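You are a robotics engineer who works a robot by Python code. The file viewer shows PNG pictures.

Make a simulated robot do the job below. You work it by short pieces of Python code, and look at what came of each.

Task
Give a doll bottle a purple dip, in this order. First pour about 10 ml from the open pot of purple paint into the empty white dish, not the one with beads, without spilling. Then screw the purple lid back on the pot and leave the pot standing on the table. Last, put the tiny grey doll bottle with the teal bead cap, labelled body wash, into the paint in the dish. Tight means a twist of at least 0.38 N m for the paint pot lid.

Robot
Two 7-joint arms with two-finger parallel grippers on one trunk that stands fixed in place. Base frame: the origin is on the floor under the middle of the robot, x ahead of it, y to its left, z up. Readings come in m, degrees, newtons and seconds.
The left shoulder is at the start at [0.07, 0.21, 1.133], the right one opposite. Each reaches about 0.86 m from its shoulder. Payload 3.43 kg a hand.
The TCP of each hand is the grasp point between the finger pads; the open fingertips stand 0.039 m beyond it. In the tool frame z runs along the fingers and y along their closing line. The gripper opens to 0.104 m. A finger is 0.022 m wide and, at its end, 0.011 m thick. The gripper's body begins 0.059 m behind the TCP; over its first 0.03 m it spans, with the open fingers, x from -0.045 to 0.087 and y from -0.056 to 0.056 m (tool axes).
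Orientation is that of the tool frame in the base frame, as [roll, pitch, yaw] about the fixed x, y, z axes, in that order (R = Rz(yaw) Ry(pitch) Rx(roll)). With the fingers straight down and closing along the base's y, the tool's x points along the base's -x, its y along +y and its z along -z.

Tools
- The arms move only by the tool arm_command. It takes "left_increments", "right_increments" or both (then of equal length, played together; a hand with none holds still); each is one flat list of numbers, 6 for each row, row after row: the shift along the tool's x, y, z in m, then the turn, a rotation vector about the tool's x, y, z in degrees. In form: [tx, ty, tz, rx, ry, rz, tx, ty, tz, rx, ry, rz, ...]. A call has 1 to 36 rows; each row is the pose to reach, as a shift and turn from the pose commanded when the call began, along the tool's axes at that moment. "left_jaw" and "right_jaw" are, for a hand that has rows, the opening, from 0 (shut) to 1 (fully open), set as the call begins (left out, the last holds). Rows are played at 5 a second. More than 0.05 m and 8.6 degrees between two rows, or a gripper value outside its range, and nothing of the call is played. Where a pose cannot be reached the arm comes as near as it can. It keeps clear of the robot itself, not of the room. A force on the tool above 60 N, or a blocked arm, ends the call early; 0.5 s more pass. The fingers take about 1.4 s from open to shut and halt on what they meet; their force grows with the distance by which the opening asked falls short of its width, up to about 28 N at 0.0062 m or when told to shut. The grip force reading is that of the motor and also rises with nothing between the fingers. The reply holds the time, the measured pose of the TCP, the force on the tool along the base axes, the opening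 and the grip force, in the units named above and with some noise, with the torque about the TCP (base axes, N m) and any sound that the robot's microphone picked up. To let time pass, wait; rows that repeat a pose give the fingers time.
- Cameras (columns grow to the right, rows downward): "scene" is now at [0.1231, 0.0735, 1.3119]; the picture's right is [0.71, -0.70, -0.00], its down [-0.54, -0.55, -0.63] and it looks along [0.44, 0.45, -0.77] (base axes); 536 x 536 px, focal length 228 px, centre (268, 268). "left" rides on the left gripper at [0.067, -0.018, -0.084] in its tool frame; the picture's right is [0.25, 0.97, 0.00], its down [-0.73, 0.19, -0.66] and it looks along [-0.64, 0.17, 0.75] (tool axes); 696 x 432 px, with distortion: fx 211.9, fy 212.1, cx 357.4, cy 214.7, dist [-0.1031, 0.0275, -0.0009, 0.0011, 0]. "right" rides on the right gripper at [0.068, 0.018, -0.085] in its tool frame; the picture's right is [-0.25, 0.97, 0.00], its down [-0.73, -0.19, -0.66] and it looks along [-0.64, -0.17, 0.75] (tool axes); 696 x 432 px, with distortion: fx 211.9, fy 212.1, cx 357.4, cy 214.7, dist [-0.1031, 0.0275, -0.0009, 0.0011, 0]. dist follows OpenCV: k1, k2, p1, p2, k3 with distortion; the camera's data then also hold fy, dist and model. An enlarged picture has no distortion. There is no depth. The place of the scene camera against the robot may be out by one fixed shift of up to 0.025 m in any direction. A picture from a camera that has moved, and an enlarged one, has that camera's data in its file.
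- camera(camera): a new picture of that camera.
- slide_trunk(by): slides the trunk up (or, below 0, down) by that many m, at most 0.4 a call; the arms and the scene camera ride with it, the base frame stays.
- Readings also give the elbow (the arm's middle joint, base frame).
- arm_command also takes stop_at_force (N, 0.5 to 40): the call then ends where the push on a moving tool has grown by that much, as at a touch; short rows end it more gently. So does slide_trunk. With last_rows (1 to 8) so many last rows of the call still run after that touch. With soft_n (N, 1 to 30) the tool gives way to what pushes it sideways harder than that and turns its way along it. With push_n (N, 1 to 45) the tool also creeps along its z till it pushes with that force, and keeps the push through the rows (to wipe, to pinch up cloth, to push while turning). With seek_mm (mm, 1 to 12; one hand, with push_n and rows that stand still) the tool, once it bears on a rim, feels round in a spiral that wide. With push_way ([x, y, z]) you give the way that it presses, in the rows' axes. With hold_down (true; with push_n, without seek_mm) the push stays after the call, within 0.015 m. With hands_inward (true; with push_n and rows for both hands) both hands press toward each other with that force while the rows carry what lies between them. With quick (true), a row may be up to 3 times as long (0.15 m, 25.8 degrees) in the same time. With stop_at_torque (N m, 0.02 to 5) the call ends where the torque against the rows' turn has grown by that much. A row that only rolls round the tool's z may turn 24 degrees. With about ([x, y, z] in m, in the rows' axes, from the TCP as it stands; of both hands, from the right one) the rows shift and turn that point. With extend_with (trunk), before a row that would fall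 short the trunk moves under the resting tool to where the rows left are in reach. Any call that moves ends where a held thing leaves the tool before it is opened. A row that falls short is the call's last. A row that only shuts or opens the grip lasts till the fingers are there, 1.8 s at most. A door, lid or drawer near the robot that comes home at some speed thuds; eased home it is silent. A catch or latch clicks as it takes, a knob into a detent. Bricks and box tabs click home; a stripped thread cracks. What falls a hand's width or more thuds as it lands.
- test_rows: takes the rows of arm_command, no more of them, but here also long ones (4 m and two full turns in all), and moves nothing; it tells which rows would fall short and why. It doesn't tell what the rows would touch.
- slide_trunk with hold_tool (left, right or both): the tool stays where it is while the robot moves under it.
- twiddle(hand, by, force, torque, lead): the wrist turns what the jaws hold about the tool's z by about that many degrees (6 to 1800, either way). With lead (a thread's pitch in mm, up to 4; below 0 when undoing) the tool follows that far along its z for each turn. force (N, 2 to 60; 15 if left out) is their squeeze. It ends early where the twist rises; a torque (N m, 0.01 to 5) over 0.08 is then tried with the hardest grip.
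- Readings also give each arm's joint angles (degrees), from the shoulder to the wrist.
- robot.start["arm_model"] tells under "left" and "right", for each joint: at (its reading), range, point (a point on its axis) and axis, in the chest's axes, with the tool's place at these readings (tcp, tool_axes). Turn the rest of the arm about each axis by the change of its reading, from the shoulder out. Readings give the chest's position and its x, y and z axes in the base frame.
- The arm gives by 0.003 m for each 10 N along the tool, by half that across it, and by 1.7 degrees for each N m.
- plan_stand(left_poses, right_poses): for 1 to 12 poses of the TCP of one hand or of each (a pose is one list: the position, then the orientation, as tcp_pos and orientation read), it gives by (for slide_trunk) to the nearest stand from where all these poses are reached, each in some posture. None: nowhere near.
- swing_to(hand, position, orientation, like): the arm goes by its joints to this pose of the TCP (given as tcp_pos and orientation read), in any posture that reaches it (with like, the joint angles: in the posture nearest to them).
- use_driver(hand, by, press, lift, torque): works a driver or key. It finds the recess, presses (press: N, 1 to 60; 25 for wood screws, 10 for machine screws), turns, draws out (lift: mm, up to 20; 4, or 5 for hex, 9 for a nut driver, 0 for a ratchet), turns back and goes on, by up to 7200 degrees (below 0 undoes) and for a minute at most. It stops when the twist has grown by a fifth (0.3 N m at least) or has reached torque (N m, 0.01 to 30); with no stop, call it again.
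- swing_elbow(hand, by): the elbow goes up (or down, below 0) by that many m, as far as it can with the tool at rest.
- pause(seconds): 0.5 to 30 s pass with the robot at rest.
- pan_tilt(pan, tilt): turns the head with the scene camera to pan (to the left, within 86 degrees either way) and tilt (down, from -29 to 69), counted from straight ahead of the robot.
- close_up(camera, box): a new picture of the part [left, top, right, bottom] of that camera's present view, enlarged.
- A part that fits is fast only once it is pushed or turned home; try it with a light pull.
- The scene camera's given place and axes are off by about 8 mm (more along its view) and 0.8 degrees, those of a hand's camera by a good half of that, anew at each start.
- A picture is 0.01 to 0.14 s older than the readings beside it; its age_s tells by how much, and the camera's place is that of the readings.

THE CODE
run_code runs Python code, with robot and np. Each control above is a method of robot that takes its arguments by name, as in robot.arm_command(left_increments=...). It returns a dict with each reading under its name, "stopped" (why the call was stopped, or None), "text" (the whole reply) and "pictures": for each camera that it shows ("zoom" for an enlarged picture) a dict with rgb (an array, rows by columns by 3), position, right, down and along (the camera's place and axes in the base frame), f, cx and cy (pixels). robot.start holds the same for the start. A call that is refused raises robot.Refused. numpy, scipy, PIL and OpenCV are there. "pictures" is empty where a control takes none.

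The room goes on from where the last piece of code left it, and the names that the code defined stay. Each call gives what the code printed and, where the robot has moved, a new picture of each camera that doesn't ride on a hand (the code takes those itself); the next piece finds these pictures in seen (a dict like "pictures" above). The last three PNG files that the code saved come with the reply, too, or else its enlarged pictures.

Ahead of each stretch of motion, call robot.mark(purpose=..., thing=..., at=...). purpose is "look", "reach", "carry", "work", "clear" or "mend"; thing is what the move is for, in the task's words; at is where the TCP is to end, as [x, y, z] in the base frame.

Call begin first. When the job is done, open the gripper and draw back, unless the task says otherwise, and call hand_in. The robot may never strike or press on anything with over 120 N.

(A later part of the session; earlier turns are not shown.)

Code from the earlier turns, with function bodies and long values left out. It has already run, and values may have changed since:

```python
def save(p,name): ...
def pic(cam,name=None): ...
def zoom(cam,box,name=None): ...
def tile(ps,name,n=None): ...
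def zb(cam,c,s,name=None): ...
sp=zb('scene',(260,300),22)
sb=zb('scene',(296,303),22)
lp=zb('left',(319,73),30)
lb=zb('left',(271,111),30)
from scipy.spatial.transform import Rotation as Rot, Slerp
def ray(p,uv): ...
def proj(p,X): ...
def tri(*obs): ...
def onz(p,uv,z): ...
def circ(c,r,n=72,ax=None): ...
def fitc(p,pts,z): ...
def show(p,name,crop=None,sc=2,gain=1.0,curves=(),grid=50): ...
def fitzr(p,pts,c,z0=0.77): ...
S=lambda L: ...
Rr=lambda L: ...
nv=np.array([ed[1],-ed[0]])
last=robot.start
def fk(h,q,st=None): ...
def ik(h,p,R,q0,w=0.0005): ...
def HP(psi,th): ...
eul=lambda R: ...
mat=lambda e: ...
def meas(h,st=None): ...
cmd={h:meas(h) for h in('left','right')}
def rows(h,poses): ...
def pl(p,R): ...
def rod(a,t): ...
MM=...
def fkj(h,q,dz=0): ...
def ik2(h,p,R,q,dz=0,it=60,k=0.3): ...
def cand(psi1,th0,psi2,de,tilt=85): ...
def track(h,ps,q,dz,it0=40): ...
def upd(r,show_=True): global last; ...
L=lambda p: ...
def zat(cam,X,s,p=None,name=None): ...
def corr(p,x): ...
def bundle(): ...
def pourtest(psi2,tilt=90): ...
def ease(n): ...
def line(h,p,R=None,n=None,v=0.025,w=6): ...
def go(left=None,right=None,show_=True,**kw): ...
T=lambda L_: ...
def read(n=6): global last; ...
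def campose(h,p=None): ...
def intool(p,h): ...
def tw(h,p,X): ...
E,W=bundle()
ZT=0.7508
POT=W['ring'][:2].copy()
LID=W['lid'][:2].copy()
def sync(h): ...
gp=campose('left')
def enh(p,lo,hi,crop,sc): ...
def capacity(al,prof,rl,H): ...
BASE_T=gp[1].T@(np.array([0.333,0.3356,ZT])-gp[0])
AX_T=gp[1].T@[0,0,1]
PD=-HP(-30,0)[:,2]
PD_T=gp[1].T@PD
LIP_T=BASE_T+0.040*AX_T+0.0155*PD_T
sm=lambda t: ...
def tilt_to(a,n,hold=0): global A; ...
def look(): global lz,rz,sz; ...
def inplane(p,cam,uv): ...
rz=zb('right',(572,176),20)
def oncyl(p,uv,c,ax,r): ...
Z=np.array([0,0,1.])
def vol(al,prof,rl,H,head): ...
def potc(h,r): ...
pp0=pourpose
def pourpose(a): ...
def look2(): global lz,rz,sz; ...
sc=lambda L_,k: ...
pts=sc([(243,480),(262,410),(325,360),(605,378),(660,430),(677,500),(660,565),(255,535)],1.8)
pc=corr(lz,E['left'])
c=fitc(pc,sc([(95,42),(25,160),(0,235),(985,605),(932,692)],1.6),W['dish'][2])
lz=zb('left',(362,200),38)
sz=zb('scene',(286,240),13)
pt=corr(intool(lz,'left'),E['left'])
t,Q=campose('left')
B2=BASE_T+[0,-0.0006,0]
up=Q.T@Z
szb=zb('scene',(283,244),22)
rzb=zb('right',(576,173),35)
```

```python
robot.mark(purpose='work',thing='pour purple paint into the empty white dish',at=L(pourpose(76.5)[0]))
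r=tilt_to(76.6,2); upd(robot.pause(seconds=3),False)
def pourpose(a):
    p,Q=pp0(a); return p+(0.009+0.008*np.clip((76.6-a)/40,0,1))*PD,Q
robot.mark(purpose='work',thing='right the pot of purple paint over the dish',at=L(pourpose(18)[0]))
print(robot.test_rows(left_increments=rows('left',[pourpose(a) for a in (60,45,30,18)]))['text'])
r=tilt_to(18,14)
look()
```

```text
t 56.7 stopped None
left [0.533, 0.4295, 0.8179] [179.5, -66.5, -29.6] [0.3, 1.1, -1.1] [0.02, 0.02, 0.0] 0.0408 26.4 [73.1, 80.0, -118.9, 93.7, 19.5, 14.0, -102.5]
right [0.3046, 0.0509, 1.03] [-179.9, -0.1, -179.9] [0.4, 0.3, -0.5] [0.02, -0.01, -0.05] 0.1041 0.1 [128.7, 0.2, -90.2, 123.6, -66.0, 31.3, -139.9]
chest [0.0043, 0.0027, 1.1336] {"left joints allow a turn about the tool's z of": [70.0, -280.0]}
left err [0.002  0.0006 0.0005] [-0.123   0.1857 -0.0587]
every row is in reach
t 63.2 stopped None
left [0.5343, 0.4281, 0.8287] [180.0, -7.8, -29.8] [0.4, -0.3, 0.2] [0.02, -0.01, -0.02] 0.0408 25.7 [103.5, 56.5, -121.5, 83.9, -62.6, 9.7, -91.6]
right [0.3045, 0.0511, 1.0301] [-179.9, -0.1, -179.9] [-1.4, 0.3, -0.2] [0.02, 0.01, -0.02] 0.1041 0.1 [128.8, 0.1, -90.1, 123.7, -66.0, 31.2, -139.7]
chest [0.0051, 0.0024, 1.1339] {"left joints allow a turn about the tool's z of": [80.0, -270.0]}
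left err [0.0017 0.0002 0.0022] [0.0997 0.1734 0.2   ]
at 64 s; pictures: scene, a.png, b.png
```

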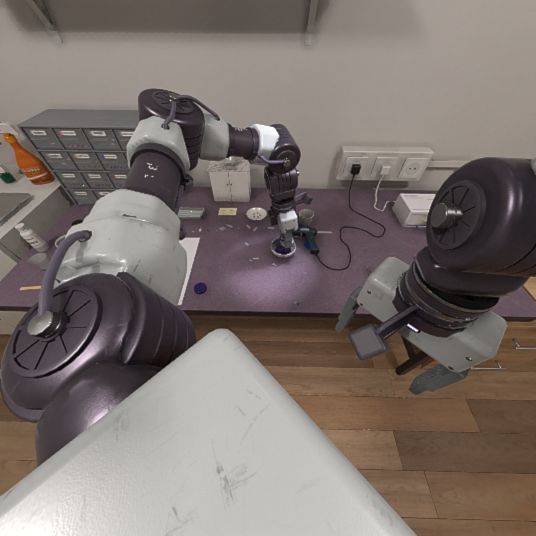

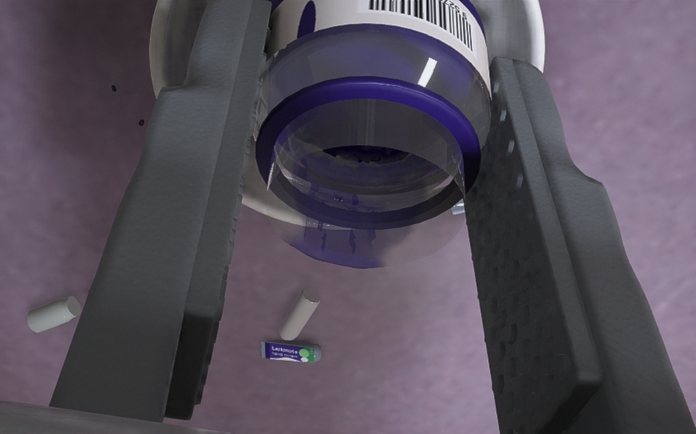

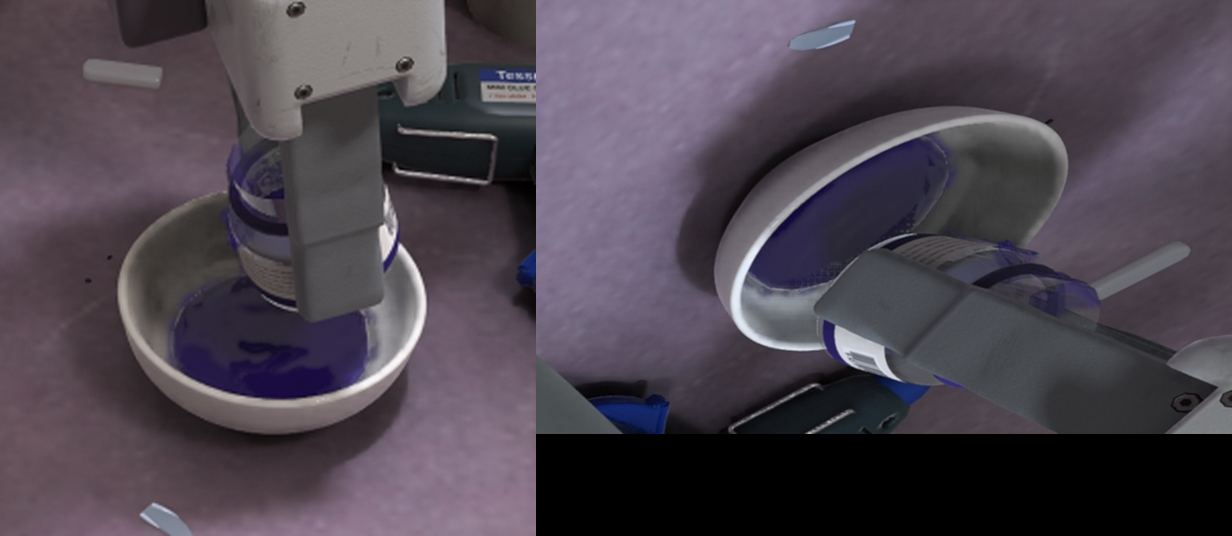

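```python
lz=zb('left',(362,200),38);sz=zb('scene',(284,246),13); rz=zb('right',(574,180),20); show(lz,'a.png',None,1.6,2);show(sz,'b.png',None,1.8,1.6);show(rz,'c.png',None,1.6,1.6)
```

```text
at 64 s; pictures: a.png, b.png, c.png
```

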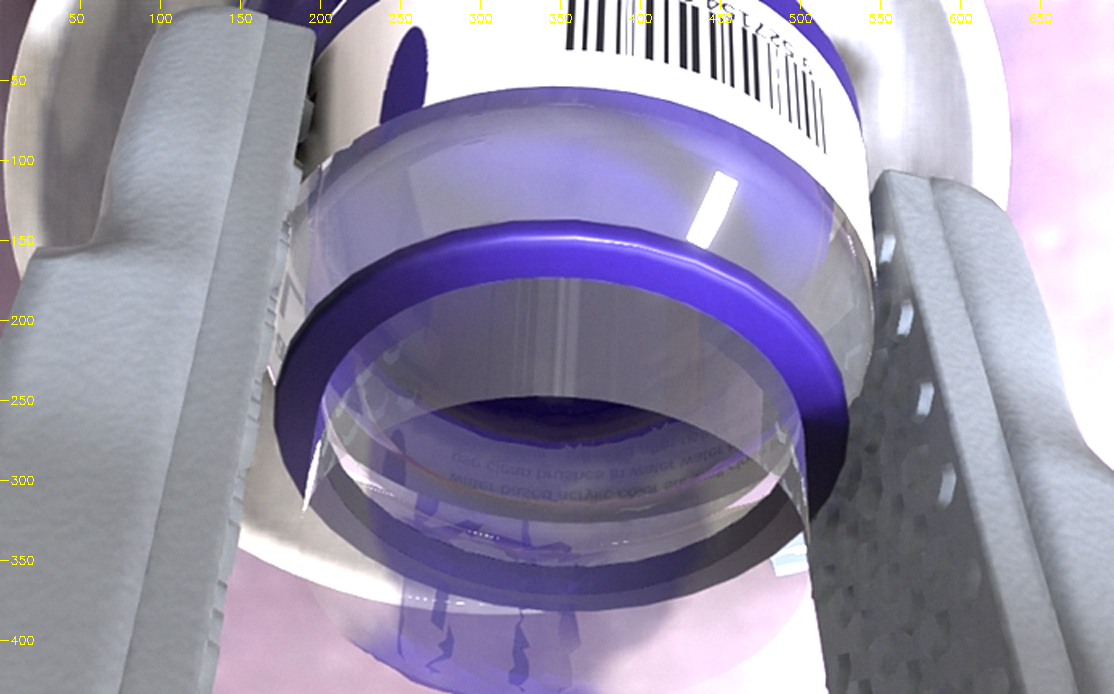

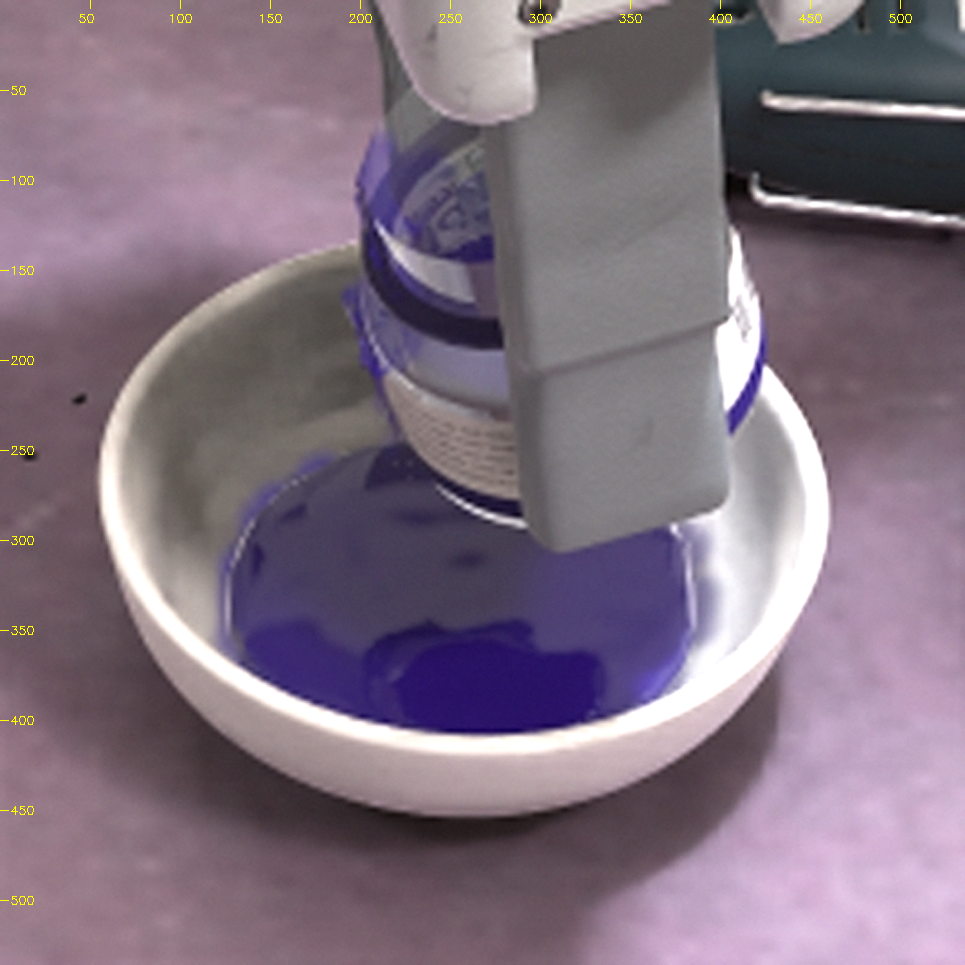

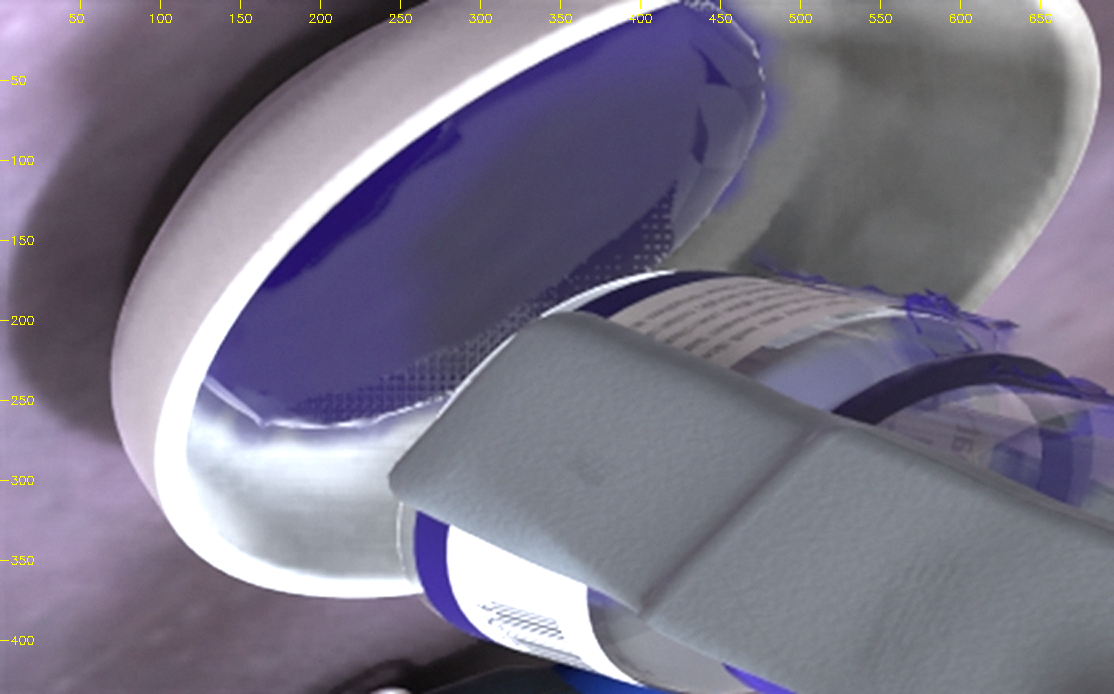

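```python
pt=corr(intool(lz,'left'),E['left']); t,Q=campose('left'); up=Q.T@Z
for uv in sc([(580,445),(450,410),(500,434),(650,430),(690,425),(570,428)],1.6):
    X=oncyl(pt,uv,B2,AX_T,0.0186)[1]; print(round(X@AX_T,4),'level on axis',round((X@up)/(AX_T@up),4))
pc=corr(sz,E['scene']); c=fitc(pc,sc([(98,480),(830,510),(480,755),(220,671),(740,668),(345,243)],1.8),W['dish'][2]); print(c)
print('S',fitzr(pc,sc([(228,600),(255,515),(330,463),(385,445),(675,525),(695,610),(660,695),(240,660)],1.8),c[0][:2]))
print('R',fitzr(corr(rz,E['right']),sc([(720,5),(764,85),(720,200),(660,265),(420,408),(330,428),(262,425),(205,378)],1.6),np.array([0.5275,0.4299])))
```

```text
0.0143 level on axis 0.0086
0.0131 level on axis 0.0073
0.014 level on axis 0.008
0.0135 level on axis 0.0086
0.0141 level on axis 0.0099
0.0126 level on axis 0.0067
(array([0.5288, 0.4307, 0.0423]), 0.00065)
S (array([0.7595, 0.0277]), 0.00196)
R (array([0.7615, 0.0281]), 0.00152)
at 64 s; pictures: none, as the robot has not moved
```

```python
e=np.array([onz(corr(lb,E['left']),(440,0),ZT),onz(corr(lb,E['left']),(0,352),ZT),onz(corr(lp,E['left']),(447,0),ZT),onz(corr(sp,E['scene']),(0,398),ZT),onz(corr(sp,E['scene']),(535,408),ZT),onz(corr(sb,E['scene']),(535,379),ZT)])[:,:2]
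print('edge dist pot',(POT-e)@nv,'bead',(W['bead'][:2]-e)@nv)
POT2=POT+0.008*nv
qr=np.array(last['right_joint angles'])
for psi in (45,55,65,75):
    Q=HP(psi,4); gr=np.r_[POT2,ZT+0.0145]-0.012*Q[:,2]; pr=gr-0.07*Q[:,2]+[0,0,0.01]
    ps=[(cmd['right'][0]*(1-s)+s*pr,HP(180+(psi-180)*s,90-86*s)) for s in np.linspace(0,1,13)[1:]]+[(gr,Q)]
    print(psi,robot.test_rows(right_increments=rows('right',ps))['text'])
    q=qr
    for i,(p,Q_) in enumerate(ps):
        q,er,mg,pts=ik2('right',p,Q_,q,it=12)
        if i in (5,11,12): print('  ',q.round(),round(er,3),round(mg),pts[3],pts[5])
```

```text
edge dist pot [0.0228 0.0223 0.0232 0.0246 0.0237 0.0228] bead [0.0236 0.0231 0.0239 0.0253 0.0244 0.0235]
45 right hand would fall short: row 12, 13 (row 12: the arm would meet the robot's body; short by 0.01 m and 5.0 degrees; no clear posture reaches the last pose from here; it does with the tool turned by [1.0, 1.0, 15.0] degrees about the base axes; with extend_with the robot looks for a place from which the rows are in reach)
   [ 92.   6. -99. 120. -38.  -2. -91.] 0.0 24 [ 0.4281 -0.2193  1.142 ] [0.3445 0.0411 1.0516]
   [  15.   -9. -108.   88.   62.  -20. -172.] 0.006 0 [ 0.1538 -0.1265  0.7972] [0.1398 0.1418 0.7949]
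   [  23.  -17. -109.   70.   57.  -22. -157.] 0.0 6 [ 0.19   -0.0783  0.8244] [0.1892 0.1912 0.7801]
55 right hand would fall short: row 13 (row 13: the arm would meet the robot's body; short by 0.027 m and 0.0 degrees; the last pose is in reach with the trunk moved by -0.05 m; with extend_with the robot looks for a place from which the rows are in reach)
   [ 92.   7. -99. 117. -38.   4. -97.] 0.0 27 [ 0.4279 -0.223   1.1439] [0.3608 0.0415 1.0516]
   [  26.   -3. -111.   94.   54.  -23. -163.] 0.0 9 [ 0.2151 -0.1629  0.811 ] [0.1773 0.1104 0.795 ]
   [  28.  -11. -108.   77.   46.  -20. -152.] 0.0 12 [ 0.224  -0.1111  0.8271] [0.2174 0.1676 0.7801]
65 every row is in reach
   [  93.    7. -100.  114.  -38.   10. -102.] 0.0 30 [ 0.4278 -0.223   1.1471] [0.3772 0.0439 1.0516]
   [  31.    3. -107.   97.   38.  -19. -154.] 0.0 18 [ 0.2488 -0.1992  0.8248] [0.2197 0.0859 0.795 ]
   [  32.   -7. -105.   80.   33.  -15. -146.] 0.0 16 [ 0.2519 -0.1364  0.8352] [0.2492 0.1492 0.7801]
75 every row is in reach
   [  94.    6. -101.  110.  -39.   16. -108.] 0.0 29 [ 0.4277 -0.2194  1.1516] [0.3936 0.0482 1.0516]
   [  35.    7. -101.   97.   21.  -11. -147.] 0.0 25 [ 0.2708 -0.2241  0.8387] [0.2657 0.0691 0.795 ]
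   [  36.   -4. -101.   80.   21.   -7. -142.] 0.0 19 [ 0.2733 -0.1525  0.8456] [0.2838 0.1366 0.7801]
at 64 s; pictures: scene
```

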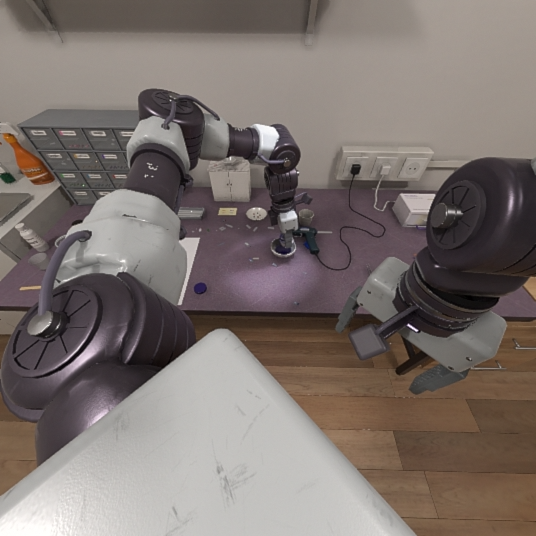

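```python
POT2=POT+0.006*nv
sync('left'); R=HP(-30,100)
b0=cmd['left'][0]+cmd['left'][1]@BASE_T; b1=np.r_[POT2,ZT+0.004]
ps=[];N=18
for i in range(1,N+1):
    t=i/N; Q=HP(-30,82+18*sm(t/0.7)); b=b0+(b1-b0)*np.array([sm(t/0.85)]*2+[sm((t-0.5)/0.5)]); b[2]+=0.008*np.sin(np.pi*min(1,t/0.7))
    ps.append((b-Q@BASE_T,Q))
print(robot.test_rows(left_increments=rows('left',ps))['text'])
robot.mark(purpose='carry',thing='open pot of purple paint',at=L(ps[-1][0]-[0,0,0.004]))
r=go(left=ps); t,Q=campose('left'); print(t,t+Q@BASE_T)
r=go(left=line('left',cmd['left'][0]+[0,0,gp[0][2]-t[2]-0.001],n=4),stop_at_force=2.5); t,Q=campose('left'); print(t,t+Q@BASE_T)
lz=zb('left',(357,200),55,'a.png'); rz=zb('right',(555,70),35,'b.png')
```

```text
every row is in reach
t 67.6 stopped None
left [0.3401, 0.3393, 0.7885] [179.9, 9.7, -29.9] [0.2, -0.3, 0.5] [0.02, -0.01, -0.03] 0.0408 25.9 [100.8, 57.1, -124.5, 125.9, -73.7, -4.1, -54.0]
right [0.3047, 0.0509, 1.03] [-179.9, -0.1, -179.9] [-0.1, -0.1, -0.8] [0.01, -0.01, -0.04] 0.1041 0.0 [128.8, 0.0, -90.2, 123.6, -66.0, 31.3, -139.8]
chest [0.0048, 0.002, 1.1338] {"left joints allow a turn about the tool's z of": [120.0, -220.0]}
left err [ 0.0005  0.0016 -0.0011] [-0.2351 -0.2107  0.1171]
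[0.3385 0.3388 0.7898] [0.3361 0.34   0.755 ]
t 69.0 stopped stopped in row 4 (left hand): the force on the tool changed by as much as was asked; the commanded pose now lies on the row's line, as far along as the tool got
left [0.34, 0.3382, 0.7859] [179.9, 9.7, -29.9] [-0.4, -0.6, -0.6] [-0.01, 0.03, -0.03] 0.0408 25.9 [100.3, 57.1, -124.5, 125.7, -73.5, -4.5, -54.1]
right [0.3047, 0.051, 1.0299] [-179.9, -0.1, -179.9] [0.0, 1.2, 0.9] [-0.03, 0.01, 0.0] 0.1041 0.1 [128.7, 0.0, -90.2, 123.5, -66.0, 31.3, -139.8]
chest [0.0047, 0.002, 1.1337] {"left joints allow a turn about the tool's z of": [110.0, -220.0], 'stopped in row 4 (left hand)': "the force on the tool changed by as much as was asked; the commanded pose now lies on the row's line, as far along as the tool got"}
left err [0.0004 0.0005 0.0015] [-0.2351 -0.2107  0.1171]
[0.3386 0.3393 0.7869] [0.3361 0.3405 0.7521]
at 69 s; pictures: scene, a.png, b.png
```

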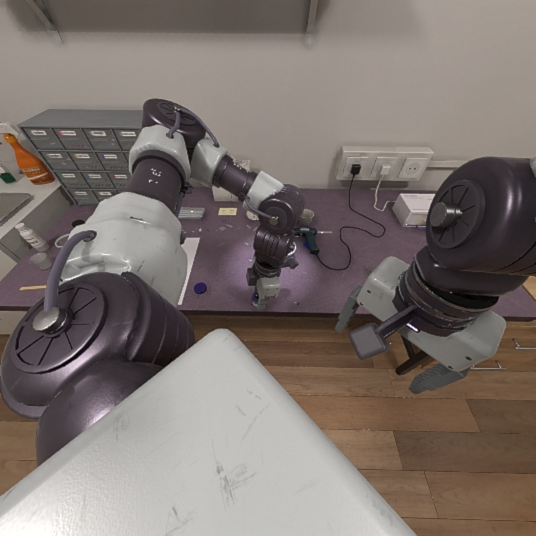

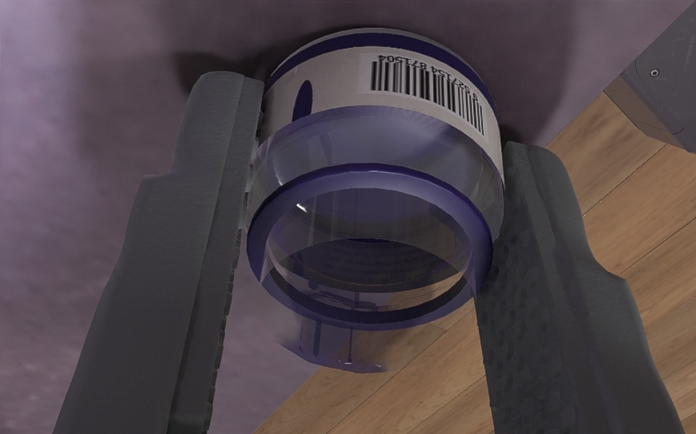

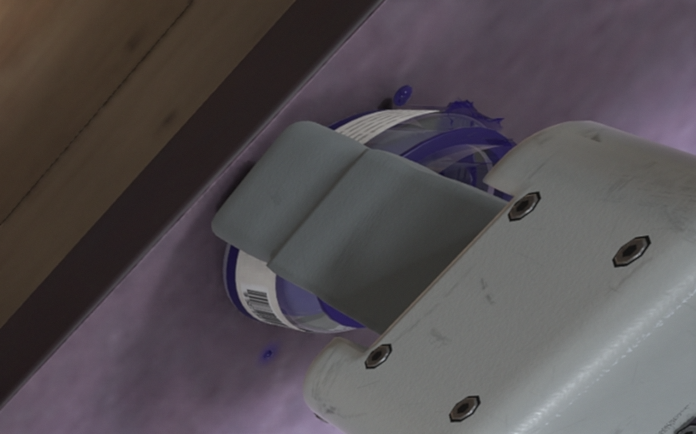

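```python
cmd['left']=(campose('left')[0],HP(-30,100)); sync('right'); POT2=np.array([0.3361,0.3402])
robot.mark(purpose='clear',thing='open pot of purple paint',at=L(cmd['left'][0]+[0,0,0.07]))
r=go(left=[cmd['left']],left_jaw=0.54,show_=False); print(r['left_gripper_width'],r['left_contact_force'])
N=24; p0=cmd['left'][0]; pl_=np.r_[LID,ZT+0.03+0.035]; pls=[]; prs=[]
QR=HP(68,4); gr=np.r_[POT2,ZT+0.015]-0.012*QR[:,2]; pr=gr-0.065*QR[:,2]+[0,0,0.003]
for i in range(1,N+1):
    t=i/N; s=sm((t-0.15)/0.85)
    p=p0+(pl_-p0)*s; p[2]=p0[2]+0.065*sm(t/0.25)+(pl_[2]-p0[2]-0.065)*sm((t-0.6)/0.4)
    pls.append((p,HP(-30+105*s,100-10*s)))
    s=ease(N)[i-1]; p=cmd['right'][0]*(1-s)+s*pr; prs.append((p,HP(180+(68-180)*s,90-86*s)))
print(robot.test_rows(left_increments=rows('left',pls),right_increments=rows('right',prs))['text'])
for p,Q in prs[11::3]: print(p+0.039*Q[:,2], ((p+0.039*Q[:,2])[:2]-e[0])@nv)
```

```text
0.0557 [-0.4, 1.0, 0.1]
left hand would fall short: row 15, 16, 17, 18, 19, 20, 21, 22, 23, 24 (row 15: joint 3, 5 at its end (1 is at the shoulder); short by 0.008 m and 4.0 degrees; another posture of the arm reaches the last pose; with extend_with the robot looks for a place from which the rows are in reach)
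[0.2918 0.1816 0.8733] -0.11414007425194034
[0.2975 0.2244 0.8408] -0.0799267013021547
[0.3066 0.2608 0.8117] -0.04784580171435828
[0.3156 0.2879 0.788 ] -0.022375440678579425
[0.3219 0.3051 0.7715] -0.0058142232017446005
at 70 s; pictures: scene
```

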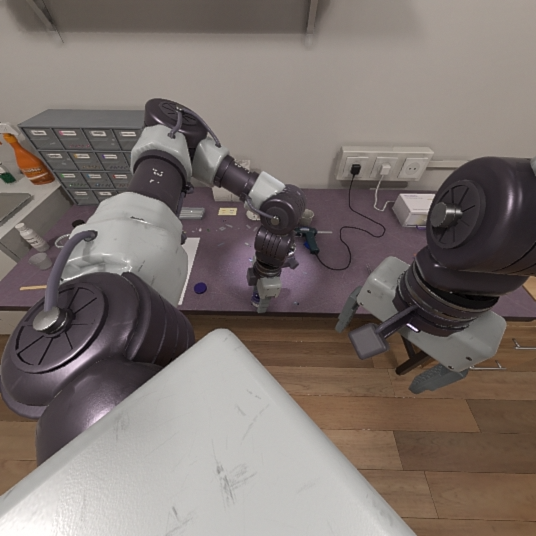

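```python
rng=np.random.default_rng(0)
def sols(h,p,Q,dz,n=40):
    out=[];rg=MM[h]['rg']
    for i in range(n):
        q,er,mg,pts=ik2(h,p,Q,rng.uniform(rg[:,0],rg[:,1]),dz,it=50)
        if er<0.001 and not any(np.abs(q-o[0]).max()<15 for o in out): out.append((q,mg,pts[3]))
    return sorted(out,key=lambda o:-o[1])
for dz in (0,0.06,0.12,0.18,0.24):
    print('dz',dz)
    for nm,p,Q in (('lid',np.r_[LID,0.78],HP(75,90)),('lid+',np.r_[LID,0.82],HP(75,90)),('pot',np.r_[POT2,0.82],HP(75,90))):
        for q,mg,el in sols('left',p,Q,dz)[:3]: print('  ',nm,q.round().astype(int),round(mg),el.round(2))
    q,er,mg,pts=ik2('right',gr,QR,[32,-7,-105,80,33,-15,-146],dz); print('   R',q.round(),round(er,4),round(mg))
```

```text
dz 0
   lid [ 31 101 -63 123 -58  -8   7] 21 [0.06 0.56 1.17]
   lid [ 15 103 -51 123 -53  -8   8] 21 [0.08 0.56 1.19]
   lid [106  26 122 123  48  -7  23] 21 [0.37 0.39 1.21]
   lid+ [ 12 109 -46 126 -52  -3  11] 18 [0.07 0.55 1.23]
   lid+ [115  25 118 127  46  -2  20] 17 [0.36 0.38 1.25]
   pot [111  -7 129 134  49  -7  49] 10 [0.41 0.19 1.24]
   pot [-51 129  17 134 -45  -7  49] 10 [0.27 0.48 1.26]
   pot [ 107   67 -124  134  -72   -7   49] 10 [0.23 0.53 1.17]
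   R [  34.   -6. -104.   80.   30.  -13. -145.] 0.0 17
dz 0.06
   lid [ 56  94 -94 116 -53 -14   2] 28 [0.07 0.57 1.19]
   lid [  0  96 -45 116 -46 -12   4] 28 [0.09 0.56 1.21]
   lid [ 92  25 127 116  55 -14  29] 20 [0.38 0.38 1.19]
   lid+ [ 32  99 -67 121 -56 -10   6] 23 [0.07 0.56 1.22]
   lid+ [102  26 124 121  51  -9  25] 23 [0.38 0.39 1.24]
   lid+ [ -9 105 -38 121 -41  -8   8] 23 [0.11 0.56 1.27]
   pot [  91   66 -118  128  -67  -16   43] 16 [0.24 0.52 1.18]
   pot [ 99  -8 130 128  52 -15  53] 15 [0.42 0.19 1.23]
   pot [-64 130  18 128 -38 -14  45] 2 [0.3  0.48 1.27]
   R [  28.   -9. -104.   66.   30.   -1. -144.] 0.0 14
dz 0.12
   lid [ -7  86 -39 108 -46 -16  -3] 36 [0.09 0.56 1.21]
   lid [ 30  87 -79 108 -43 -16  -2] 36 [0.1  0.56 1.22]
   lid [ 45  87 -95 108 -42 -15  -1] 36 [0.1  0.56 1.22]
   lid+ [ 49  92 -91 113 -49 -14   1] 31 [0.08 0.57 1.24]
   lid+ [  9  93 -54 114 -47 -14   2] 30 [0.09 0.57 1.25]
   lid+ [ -8  93 -38 114 -45 -14   2] 30 [0.1  0.56 1.25]
   pot [  75   65 -110  119  -62  -22   36] 22 [0.24 0.52 1.2 ]
   pot [ 89  -9 131 120  54 -20  60] 14 [0.43 0.18 1.23]
   R [  22.  -14. -101.   45.   29.   14. -142.] 0.0 9
dz 0.18
   lid [ 22  80 -76  98 -37 -16  -6] 46 [0.11 0.55 1.23]
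   lid [ 41  80 -99  98 -33 -15  -4] 46 [0.13 0.55 1.24]
   lid [  9  79 -59  98 -40 -17  -8] 44 [0.1  0.55 1.22]
   lid+ [ 38  85 -90 105 -40 -15  -3] 39 [0.11 0.56 1.27]
   lid+ [ -2  83 -45 104 -45 -17  -5] 39 [0.09 0.56 1.25]
   lid+ [ 73  20 129 103  61 -22  43] 18 [0.38 0.35 1.2 ]
   pot [  61   62 -104  110  -56  -25   27] 28 [0.24 0.51 1.21]
   pot [ 78 -10 130 110  53 -24  69] 13 [0.41 0.17 1.22]
   pot [  -6    2   20  112   12 -108 -136] 7 [0.06 0.23 0.96]
   R [  20.  -23.  -64.    2.    1.   52. -172.] 0.1113 0
dz 0.24
   lid [ 28  72 -91  86 -29 -13  -8] 55 [0.14 0.54 1.25]
   lid [ 11  71 -65  86 -35 -15 -14] 49 [0.11 0.54 1.24]
   lid [ -7  66 -36  84 -45 -20 -22] 39 [0.08 0.53 1.21]
   lid+ [ 20  77 -76  94 -35 -15  -8] 49 [0.12 0.55 1.28]
   lid+ [  8  76 -59  94 -39 -17 -11] 45 [0.1  0.55 1.27]
   lid+ [  41   77 -102   95  -30  -14   -4] 45 [0.14 0.55 1.29]
   pot [  53   57 -103   99  -48  -26   19] 36 [0.24 0.49 1.24]
   pot [ 40  58 -83  98 -55 -29  15] 29 [0.21 0.49 1.21]
   pot [  -5   -2   25  102    3  -96 -133] 19 [0.07 0.21 1.02]
   R [  16.  -23.  -68.    2.    1.   50. -172.] 0.0982 0
at 70 s; pictures: none, as the robot has not moved
```

```python
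def tolid(bul,lean,N=24,h=0.05,back=True):
    o=[]
    for i in range(1,N+1):
        t=i/N; s=sm((t-0.15)/0.85); b=np.sin(np.pi*s)
        p=p0+(pl_-p0)*s+b*np.r_[bul,0]; p[2]=p0[2]+h*sm(t/0.25)+(pl_[2]-p0[2]-h)*sm((t-0.45)/0.4)
        o.append((p,Rot.from_rotvec(np.r_[lean,0]*b,degrees=True).as_matrix()@HP(-30+105*s,100-10*s)))
    if back: o+=[(np.r_[LID,0.779],HP(75,90)),(np.r_[LID,0.81],HP(75,90)),(np.r_[POT2,0.825],HP(180,90)),(np.r_[POT2,0.81],HP(180,90))]
    return o
for bul,lean in (((0,0),(0,0)),((0.04,0.03),(0,0)),((0,0.08),(0,0)),((0,0),(15,0)),((0,0),(-15,0)),((0,0),(0,-15)),((0,0),(0,-25))):
    print(bul,lean,robot.test_rows(left_increments=rows('left',tolid(bul,lean)))['text'][:260])
print(robot.plan_stand(left_poses=[pl(np.r_[LID,0.779],HP(75,90)),pl(np.r_[POT2,0.825],HP(180,90))],right_poses=[pl(gr,QR)])['text'])
```

```text
(0, 0) (0, 0) left hand would fall short: row 16, 17, 18, 19, 20, 21, 22, 23, 24, 27, 28 (row 16: joint 3, 5 at its end (1 is at the shoulder); short by 0.005 m and 2.0 degrees; another posture of the arm reaches the last pose; with extend_with the robot looks for a place f
(0.04, 0.03) (0, 0) left hand would fall short: row 27, 28 (row 27: joint 5 at its end (1 is at the shoulder); short by 0.131 m and 184.0 degrees; another posture of the arm reaches the last pose; with extend_with the robot looks for a place from which the rows are in reach)
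(0, 0.08) (0, 0) left hand would fall short: row 13, 14, 15, 16, 17, 18, 19, 20, 21, 22, 23, 24, 25, 26, 27, 28 (row 13: joint 3, 5 at its end (1 is at the shoulder); short by 0.01 m and 4.0 degrees; another posture of the arm reaches the last pose; with extend_with the robot 
(0, 0) (15, 0) left hand would fall short: row 18, 19, 20, 21, 22, 23, 24, 25, 26, 27, 28 (row 18: joint 3, 5 at its end (1 is at the shoulder); short by 0.014 m and 7.0 degrees; another posture of the arm reaches the last pose; with extend_with the robot looks for a place f
(0, 0) (-15, 0) left hand would fall short: row 27, 28 (row 27: joint 5 at its end (1 is at the shoulder); short by 0.131 m and 184.0 degrees; another posture of the arm reaches the last pose; with extend_with the robot looks for a place from which the rows are in reach)
(0, 0) (0, -15) left hand would fall short: row 27, 28 (row 27: joint 5 at its end (1 is at the shoulder); short by 0.131 m and 184.0 degrees; another posture of the arm reaches the last pose; with extend_with the robot looks for a place from which the rows are in reach)
(0, 0) (0, -25) left hand would fall short: row 27, 28 (row 27: joint 5 at its end (1 is at the shoulder); short by 0.131 m and 184.0 degrees; another posture of the arm reaches the last pose; with extend_with the robot looks for a place from which the rows are in reach)
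by: -0.1
at 70 s; pictures: scene
```

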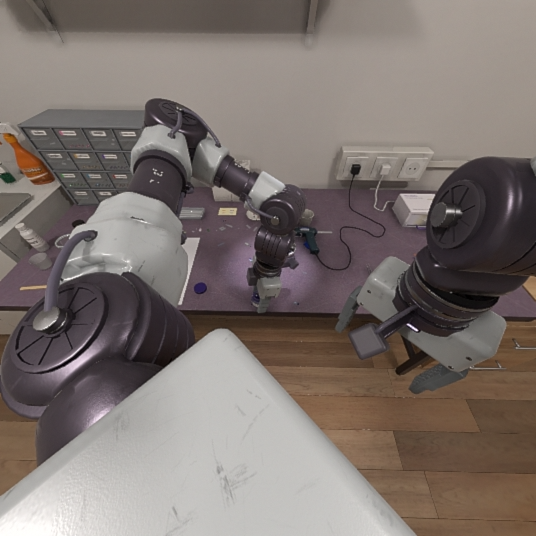

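```python
def backpath(bul,lean,N=12,h0=75,h1=180,ztop=0.828):
    o=[];a=np.r_[LID,0.779];c=np.r_[POT2,ztop]
    for i in range(1,N+1):
        t=i/N; s=sm((t-0.05)/0.95); b=np.sin(np.pi*s)
        p=a+(c-a)*s+b*np.r_[bul,0]; p[2]=a[2]+(c[2]-a[2])*np.sin(np.pi/2*min(1,t/0.7))
        o.append((p,Rot.from_rotvec(np.r_[lean,0]*b,degrees=True).as_matrix()@HP(h0+(h1-h0)*s,90)))
    return o
fw=tolid((0.04,0.03),(0,0),N=16,back=False)+[(np.r_[LID,0.779],HP(75,90))]
rr=[prs[i] for i in np.linspace(0,23,16).round().astype(int)]+[(gr,QR)]
for bul,lean in (((0,0),(0,0)),((0.04,0.03),(0,0)),((0.07,0.03),(0,0)),((0,0),(0,-15)),((0.04,0.03),(-8,-8))):
    ps=fw+backpath(bul,lean)+[(np.r_[POT2,0.81],HP(h,90)) for h in (180,120,60,0,-60,-100,-135)]
    print(bul,lean,robot.test_rows(left_increments=rows('left',ps),right_increments=rows('right',rr+[rr[-1]]*(len(ps)-len(rr))))['text'][:560])
```

```text
(0, 0) (0, 0) left hand would fall short: row 25, 26, 27, 28, 29, 30, 31 (row 25: joint 5, 7 at its end (1 is at the shoulder); short by 0.004 m and 65.0 degrees; another posture of the arm reaches the last pose; with extend_with the robot looks for a place from which the rows are in reach)
(0.04, 0.03) (0, 0) left hand would fall short: row 25, 26, 27, 28, 29, 30, 31 (row 25: joint 3, 7 at its end (1 is at the shoulder); short by 0.003 m and 74.0 degrees; another posture of the arm reaches the last pose; with extend_with the robot looks for a place from which the rows are in reach)
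(0.07, 0.03) (0, 0) left hand would fall short: row 25, 26, 27, 28, 29, 30, 31 (row 25: joint 3, 7 at its end (1 is at the shoulder); short by 0.005 m and 76.0 degrees; another posture of the arm reaches the last pose; with extend_with the robot looks for a place from which the rows are in reach)
(0, 0) (0, -15) left hand would fall short: row 25, 26, 27, 28, 29, 30, 31 (row 25: joint 4, 7 at its end (1 is at the shoulder); short by 0.003 m and 58.0 degrees; another posture of the arm reaches the last pose; with extend_with the robot looks for a place from which the rows are in reach)
(0.04, 0.03) (-8, -8) left hand would fall short: row 25, 26, 27, 28, 29, 30, 31 (row 25: joint 7 at its end (1 is at the shoulder); short by 0.005 m and 77.0 degrees; another posture of the arm reaches the last pose; with extend_with the robot looks for a place from which the rows are in reach)
at 70 s; pictures: scene
```

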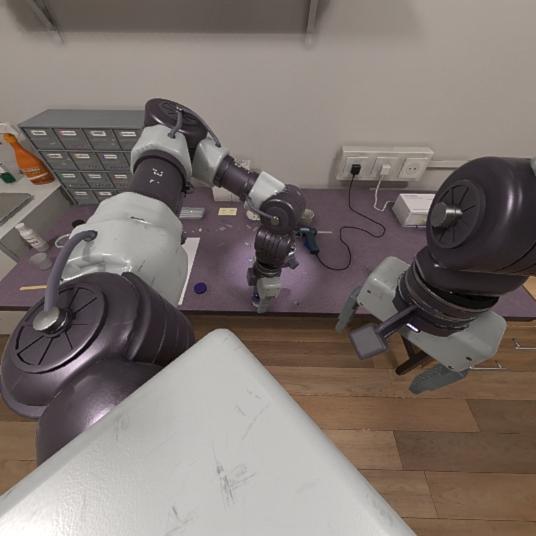

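```python
def rows(h,poses):
    p0,R0=cmd[h]; o=[]; prev=np.zeros(3)
    for p,R in poses:
        v=Rot.from_matrix(R0.T@R).as_rotvec(degrees=True); n=np.linalg.norm(v)
        if n>1e-6: v=min([v,v*(n-360)/n,v*(n+360)/n],key=lambda w:np.linalg.norm(w-prev))
        prev=v; o+=list(R0.T@(np.array(p)-p0))+list(v)
    return [float(x) for x in o]
for bul,lean in (((0,0),(0,0)),((0.04,0.03),(0,0)),((0,0),(0,-15))):
    ps=fw+backpath(bul,lean)+[(np.r_[POT2,0.81],HP(h,90)) for h in (180,120,60,0,-60,-100,-135)]
    print(bul,lean,robot.test_rows(left_increments=rows('left',ps),right_increments=rows('right',rr+[rr[-1]]*(len(ps)-len(rr))))['text'][:560])
pls=tolid((0.045,0.03),(0,0),N=24,h=0.055,back=False)
print(robot.test_rows(left_increments=rows('left',pls),right_increments=rows('right',prs))['text'])
```

```text
(0, 0) (0, 0) every row is in reach
(0.04, 0.03) (0, 0) every row is in reach
(0, 0) (0, -15) every row is in reach
every row is in reach
at 70 s; pictures: scene
```

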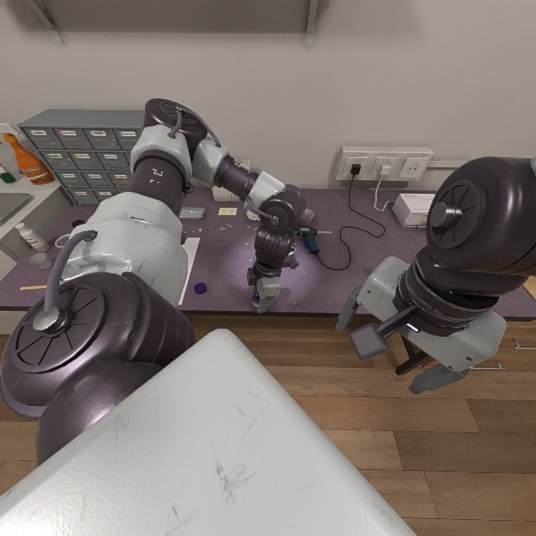

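```python
robot.mark(purpose='reach',thing='purple lid',at=L(np.r_[LID,0.779]))
r=go(left=pls,right=prs,right_jaw=0.62,left_jaw=0.54)
l4=pic('left'); r4=pic('right'); tile([l4,r4],'a.png')
lz=zat('left',np.r_[LID,0.757],50,l4); rz=zat('right',np.r_[POT2,0.77],45,r4); tile([lz,rz],'b.png')
sz=zb('scene',(272,275),42,'c.png')
print(campose('left')[0]-cmd['left'][0],campose('right')[0]-cmd['right'][0])
```

```text
t 75.8 stopped None
left [0.2413, 0.4933, 0.8142] [-179.9, 0.1, 75.0] [-0.5, 0.3, 0.3] [-0.02, -0.01, 0.0] 0.0557 0.1 [95.0, 101.3, -104.5, 125.6, -82.8, -6.5, 9.0]
right [0.3049, 0.2684, 0.7747] [-179.1, -86.1, 67.1] [0.4, 0.4, -0.4] [0.01, -0.03, -0.01] 0.0641 0.0 [26.3, 5.2, -97.8, 96.6, 26.2, -13.9, -156.3]
chest [0.0017, 0.0016, 1.1327] {"left joints allow a turn about the tool's z of": [180.0, -160.0], "right joints allow a turn about the tool's z of": [240.0, -40.0]}
left err [ 0.0018 -0.0004 -0.0016] [-0.0707  0.1225 -0.0001]
right err [-0.0024 -0.0006  0.0005] [ 0.1161  0.0191 -0.0021]
[ 0.0011 -0.0013 -0.0002] [-0.003  -0.0015 -0.0001]
at 76 s; pictures: scene, a.png, b.png, c.png
```

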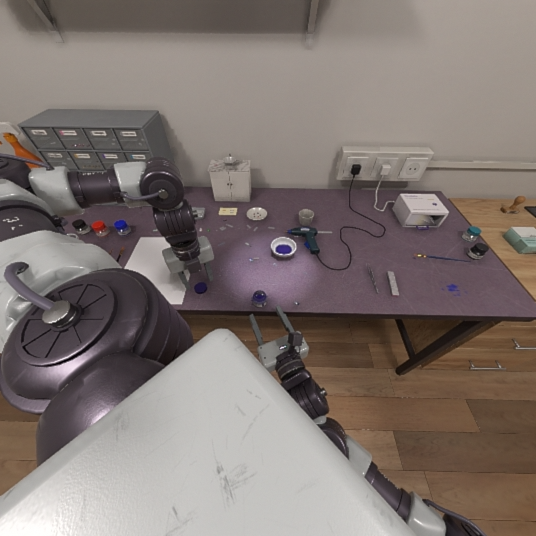

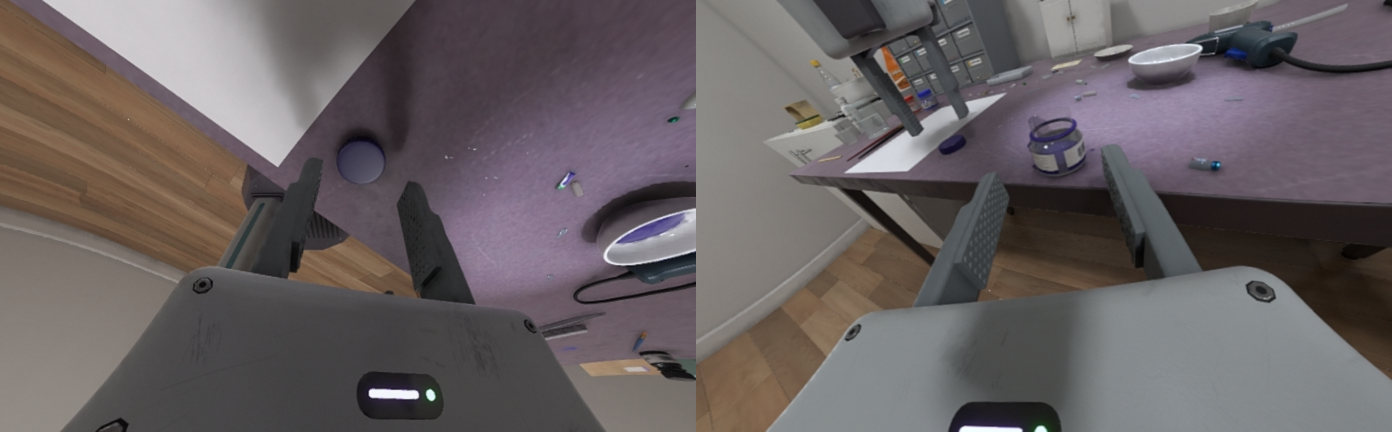

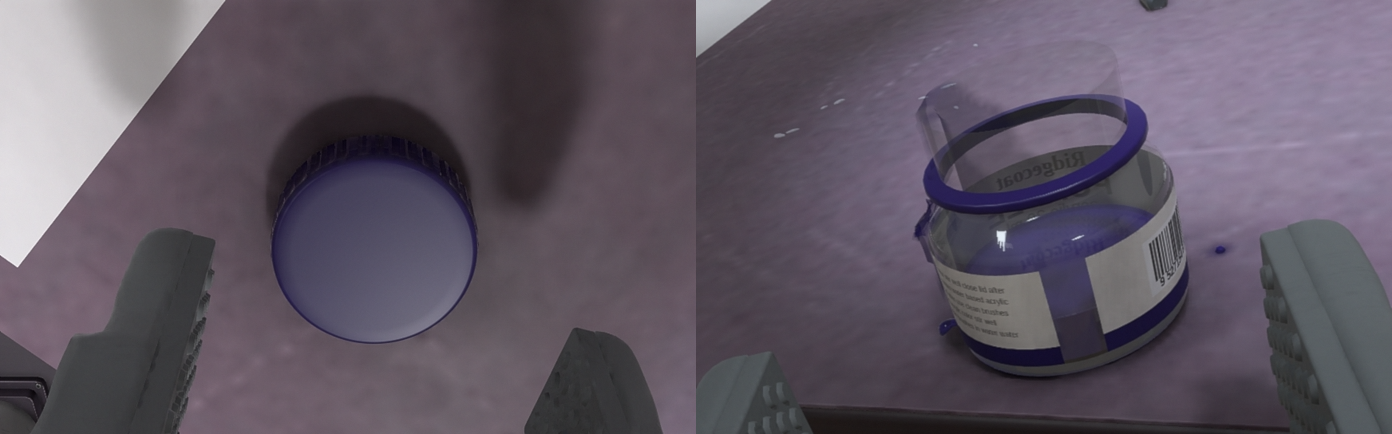

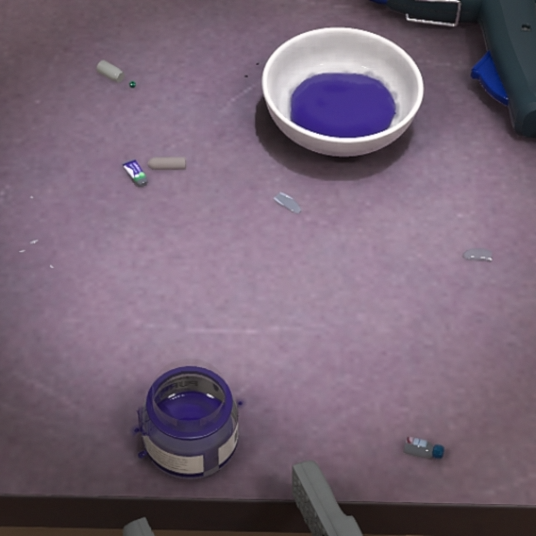

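```python
lz4,rz4=lz,rz
rz=zat('right',np.r_[POT2,0.772],34,r4); show(rz,'a.png',(150,0,560,434),2.4,1.8)
lz=zb('left',(650,230),36); show(lz,'b.png',None,1.7,1.2)
sz=zb('scene',(284,249),14); show(sz,'c.png',None,1.7,1.1)
```

```text
at 76 s; pictures: a.png, b.png, c.png
```

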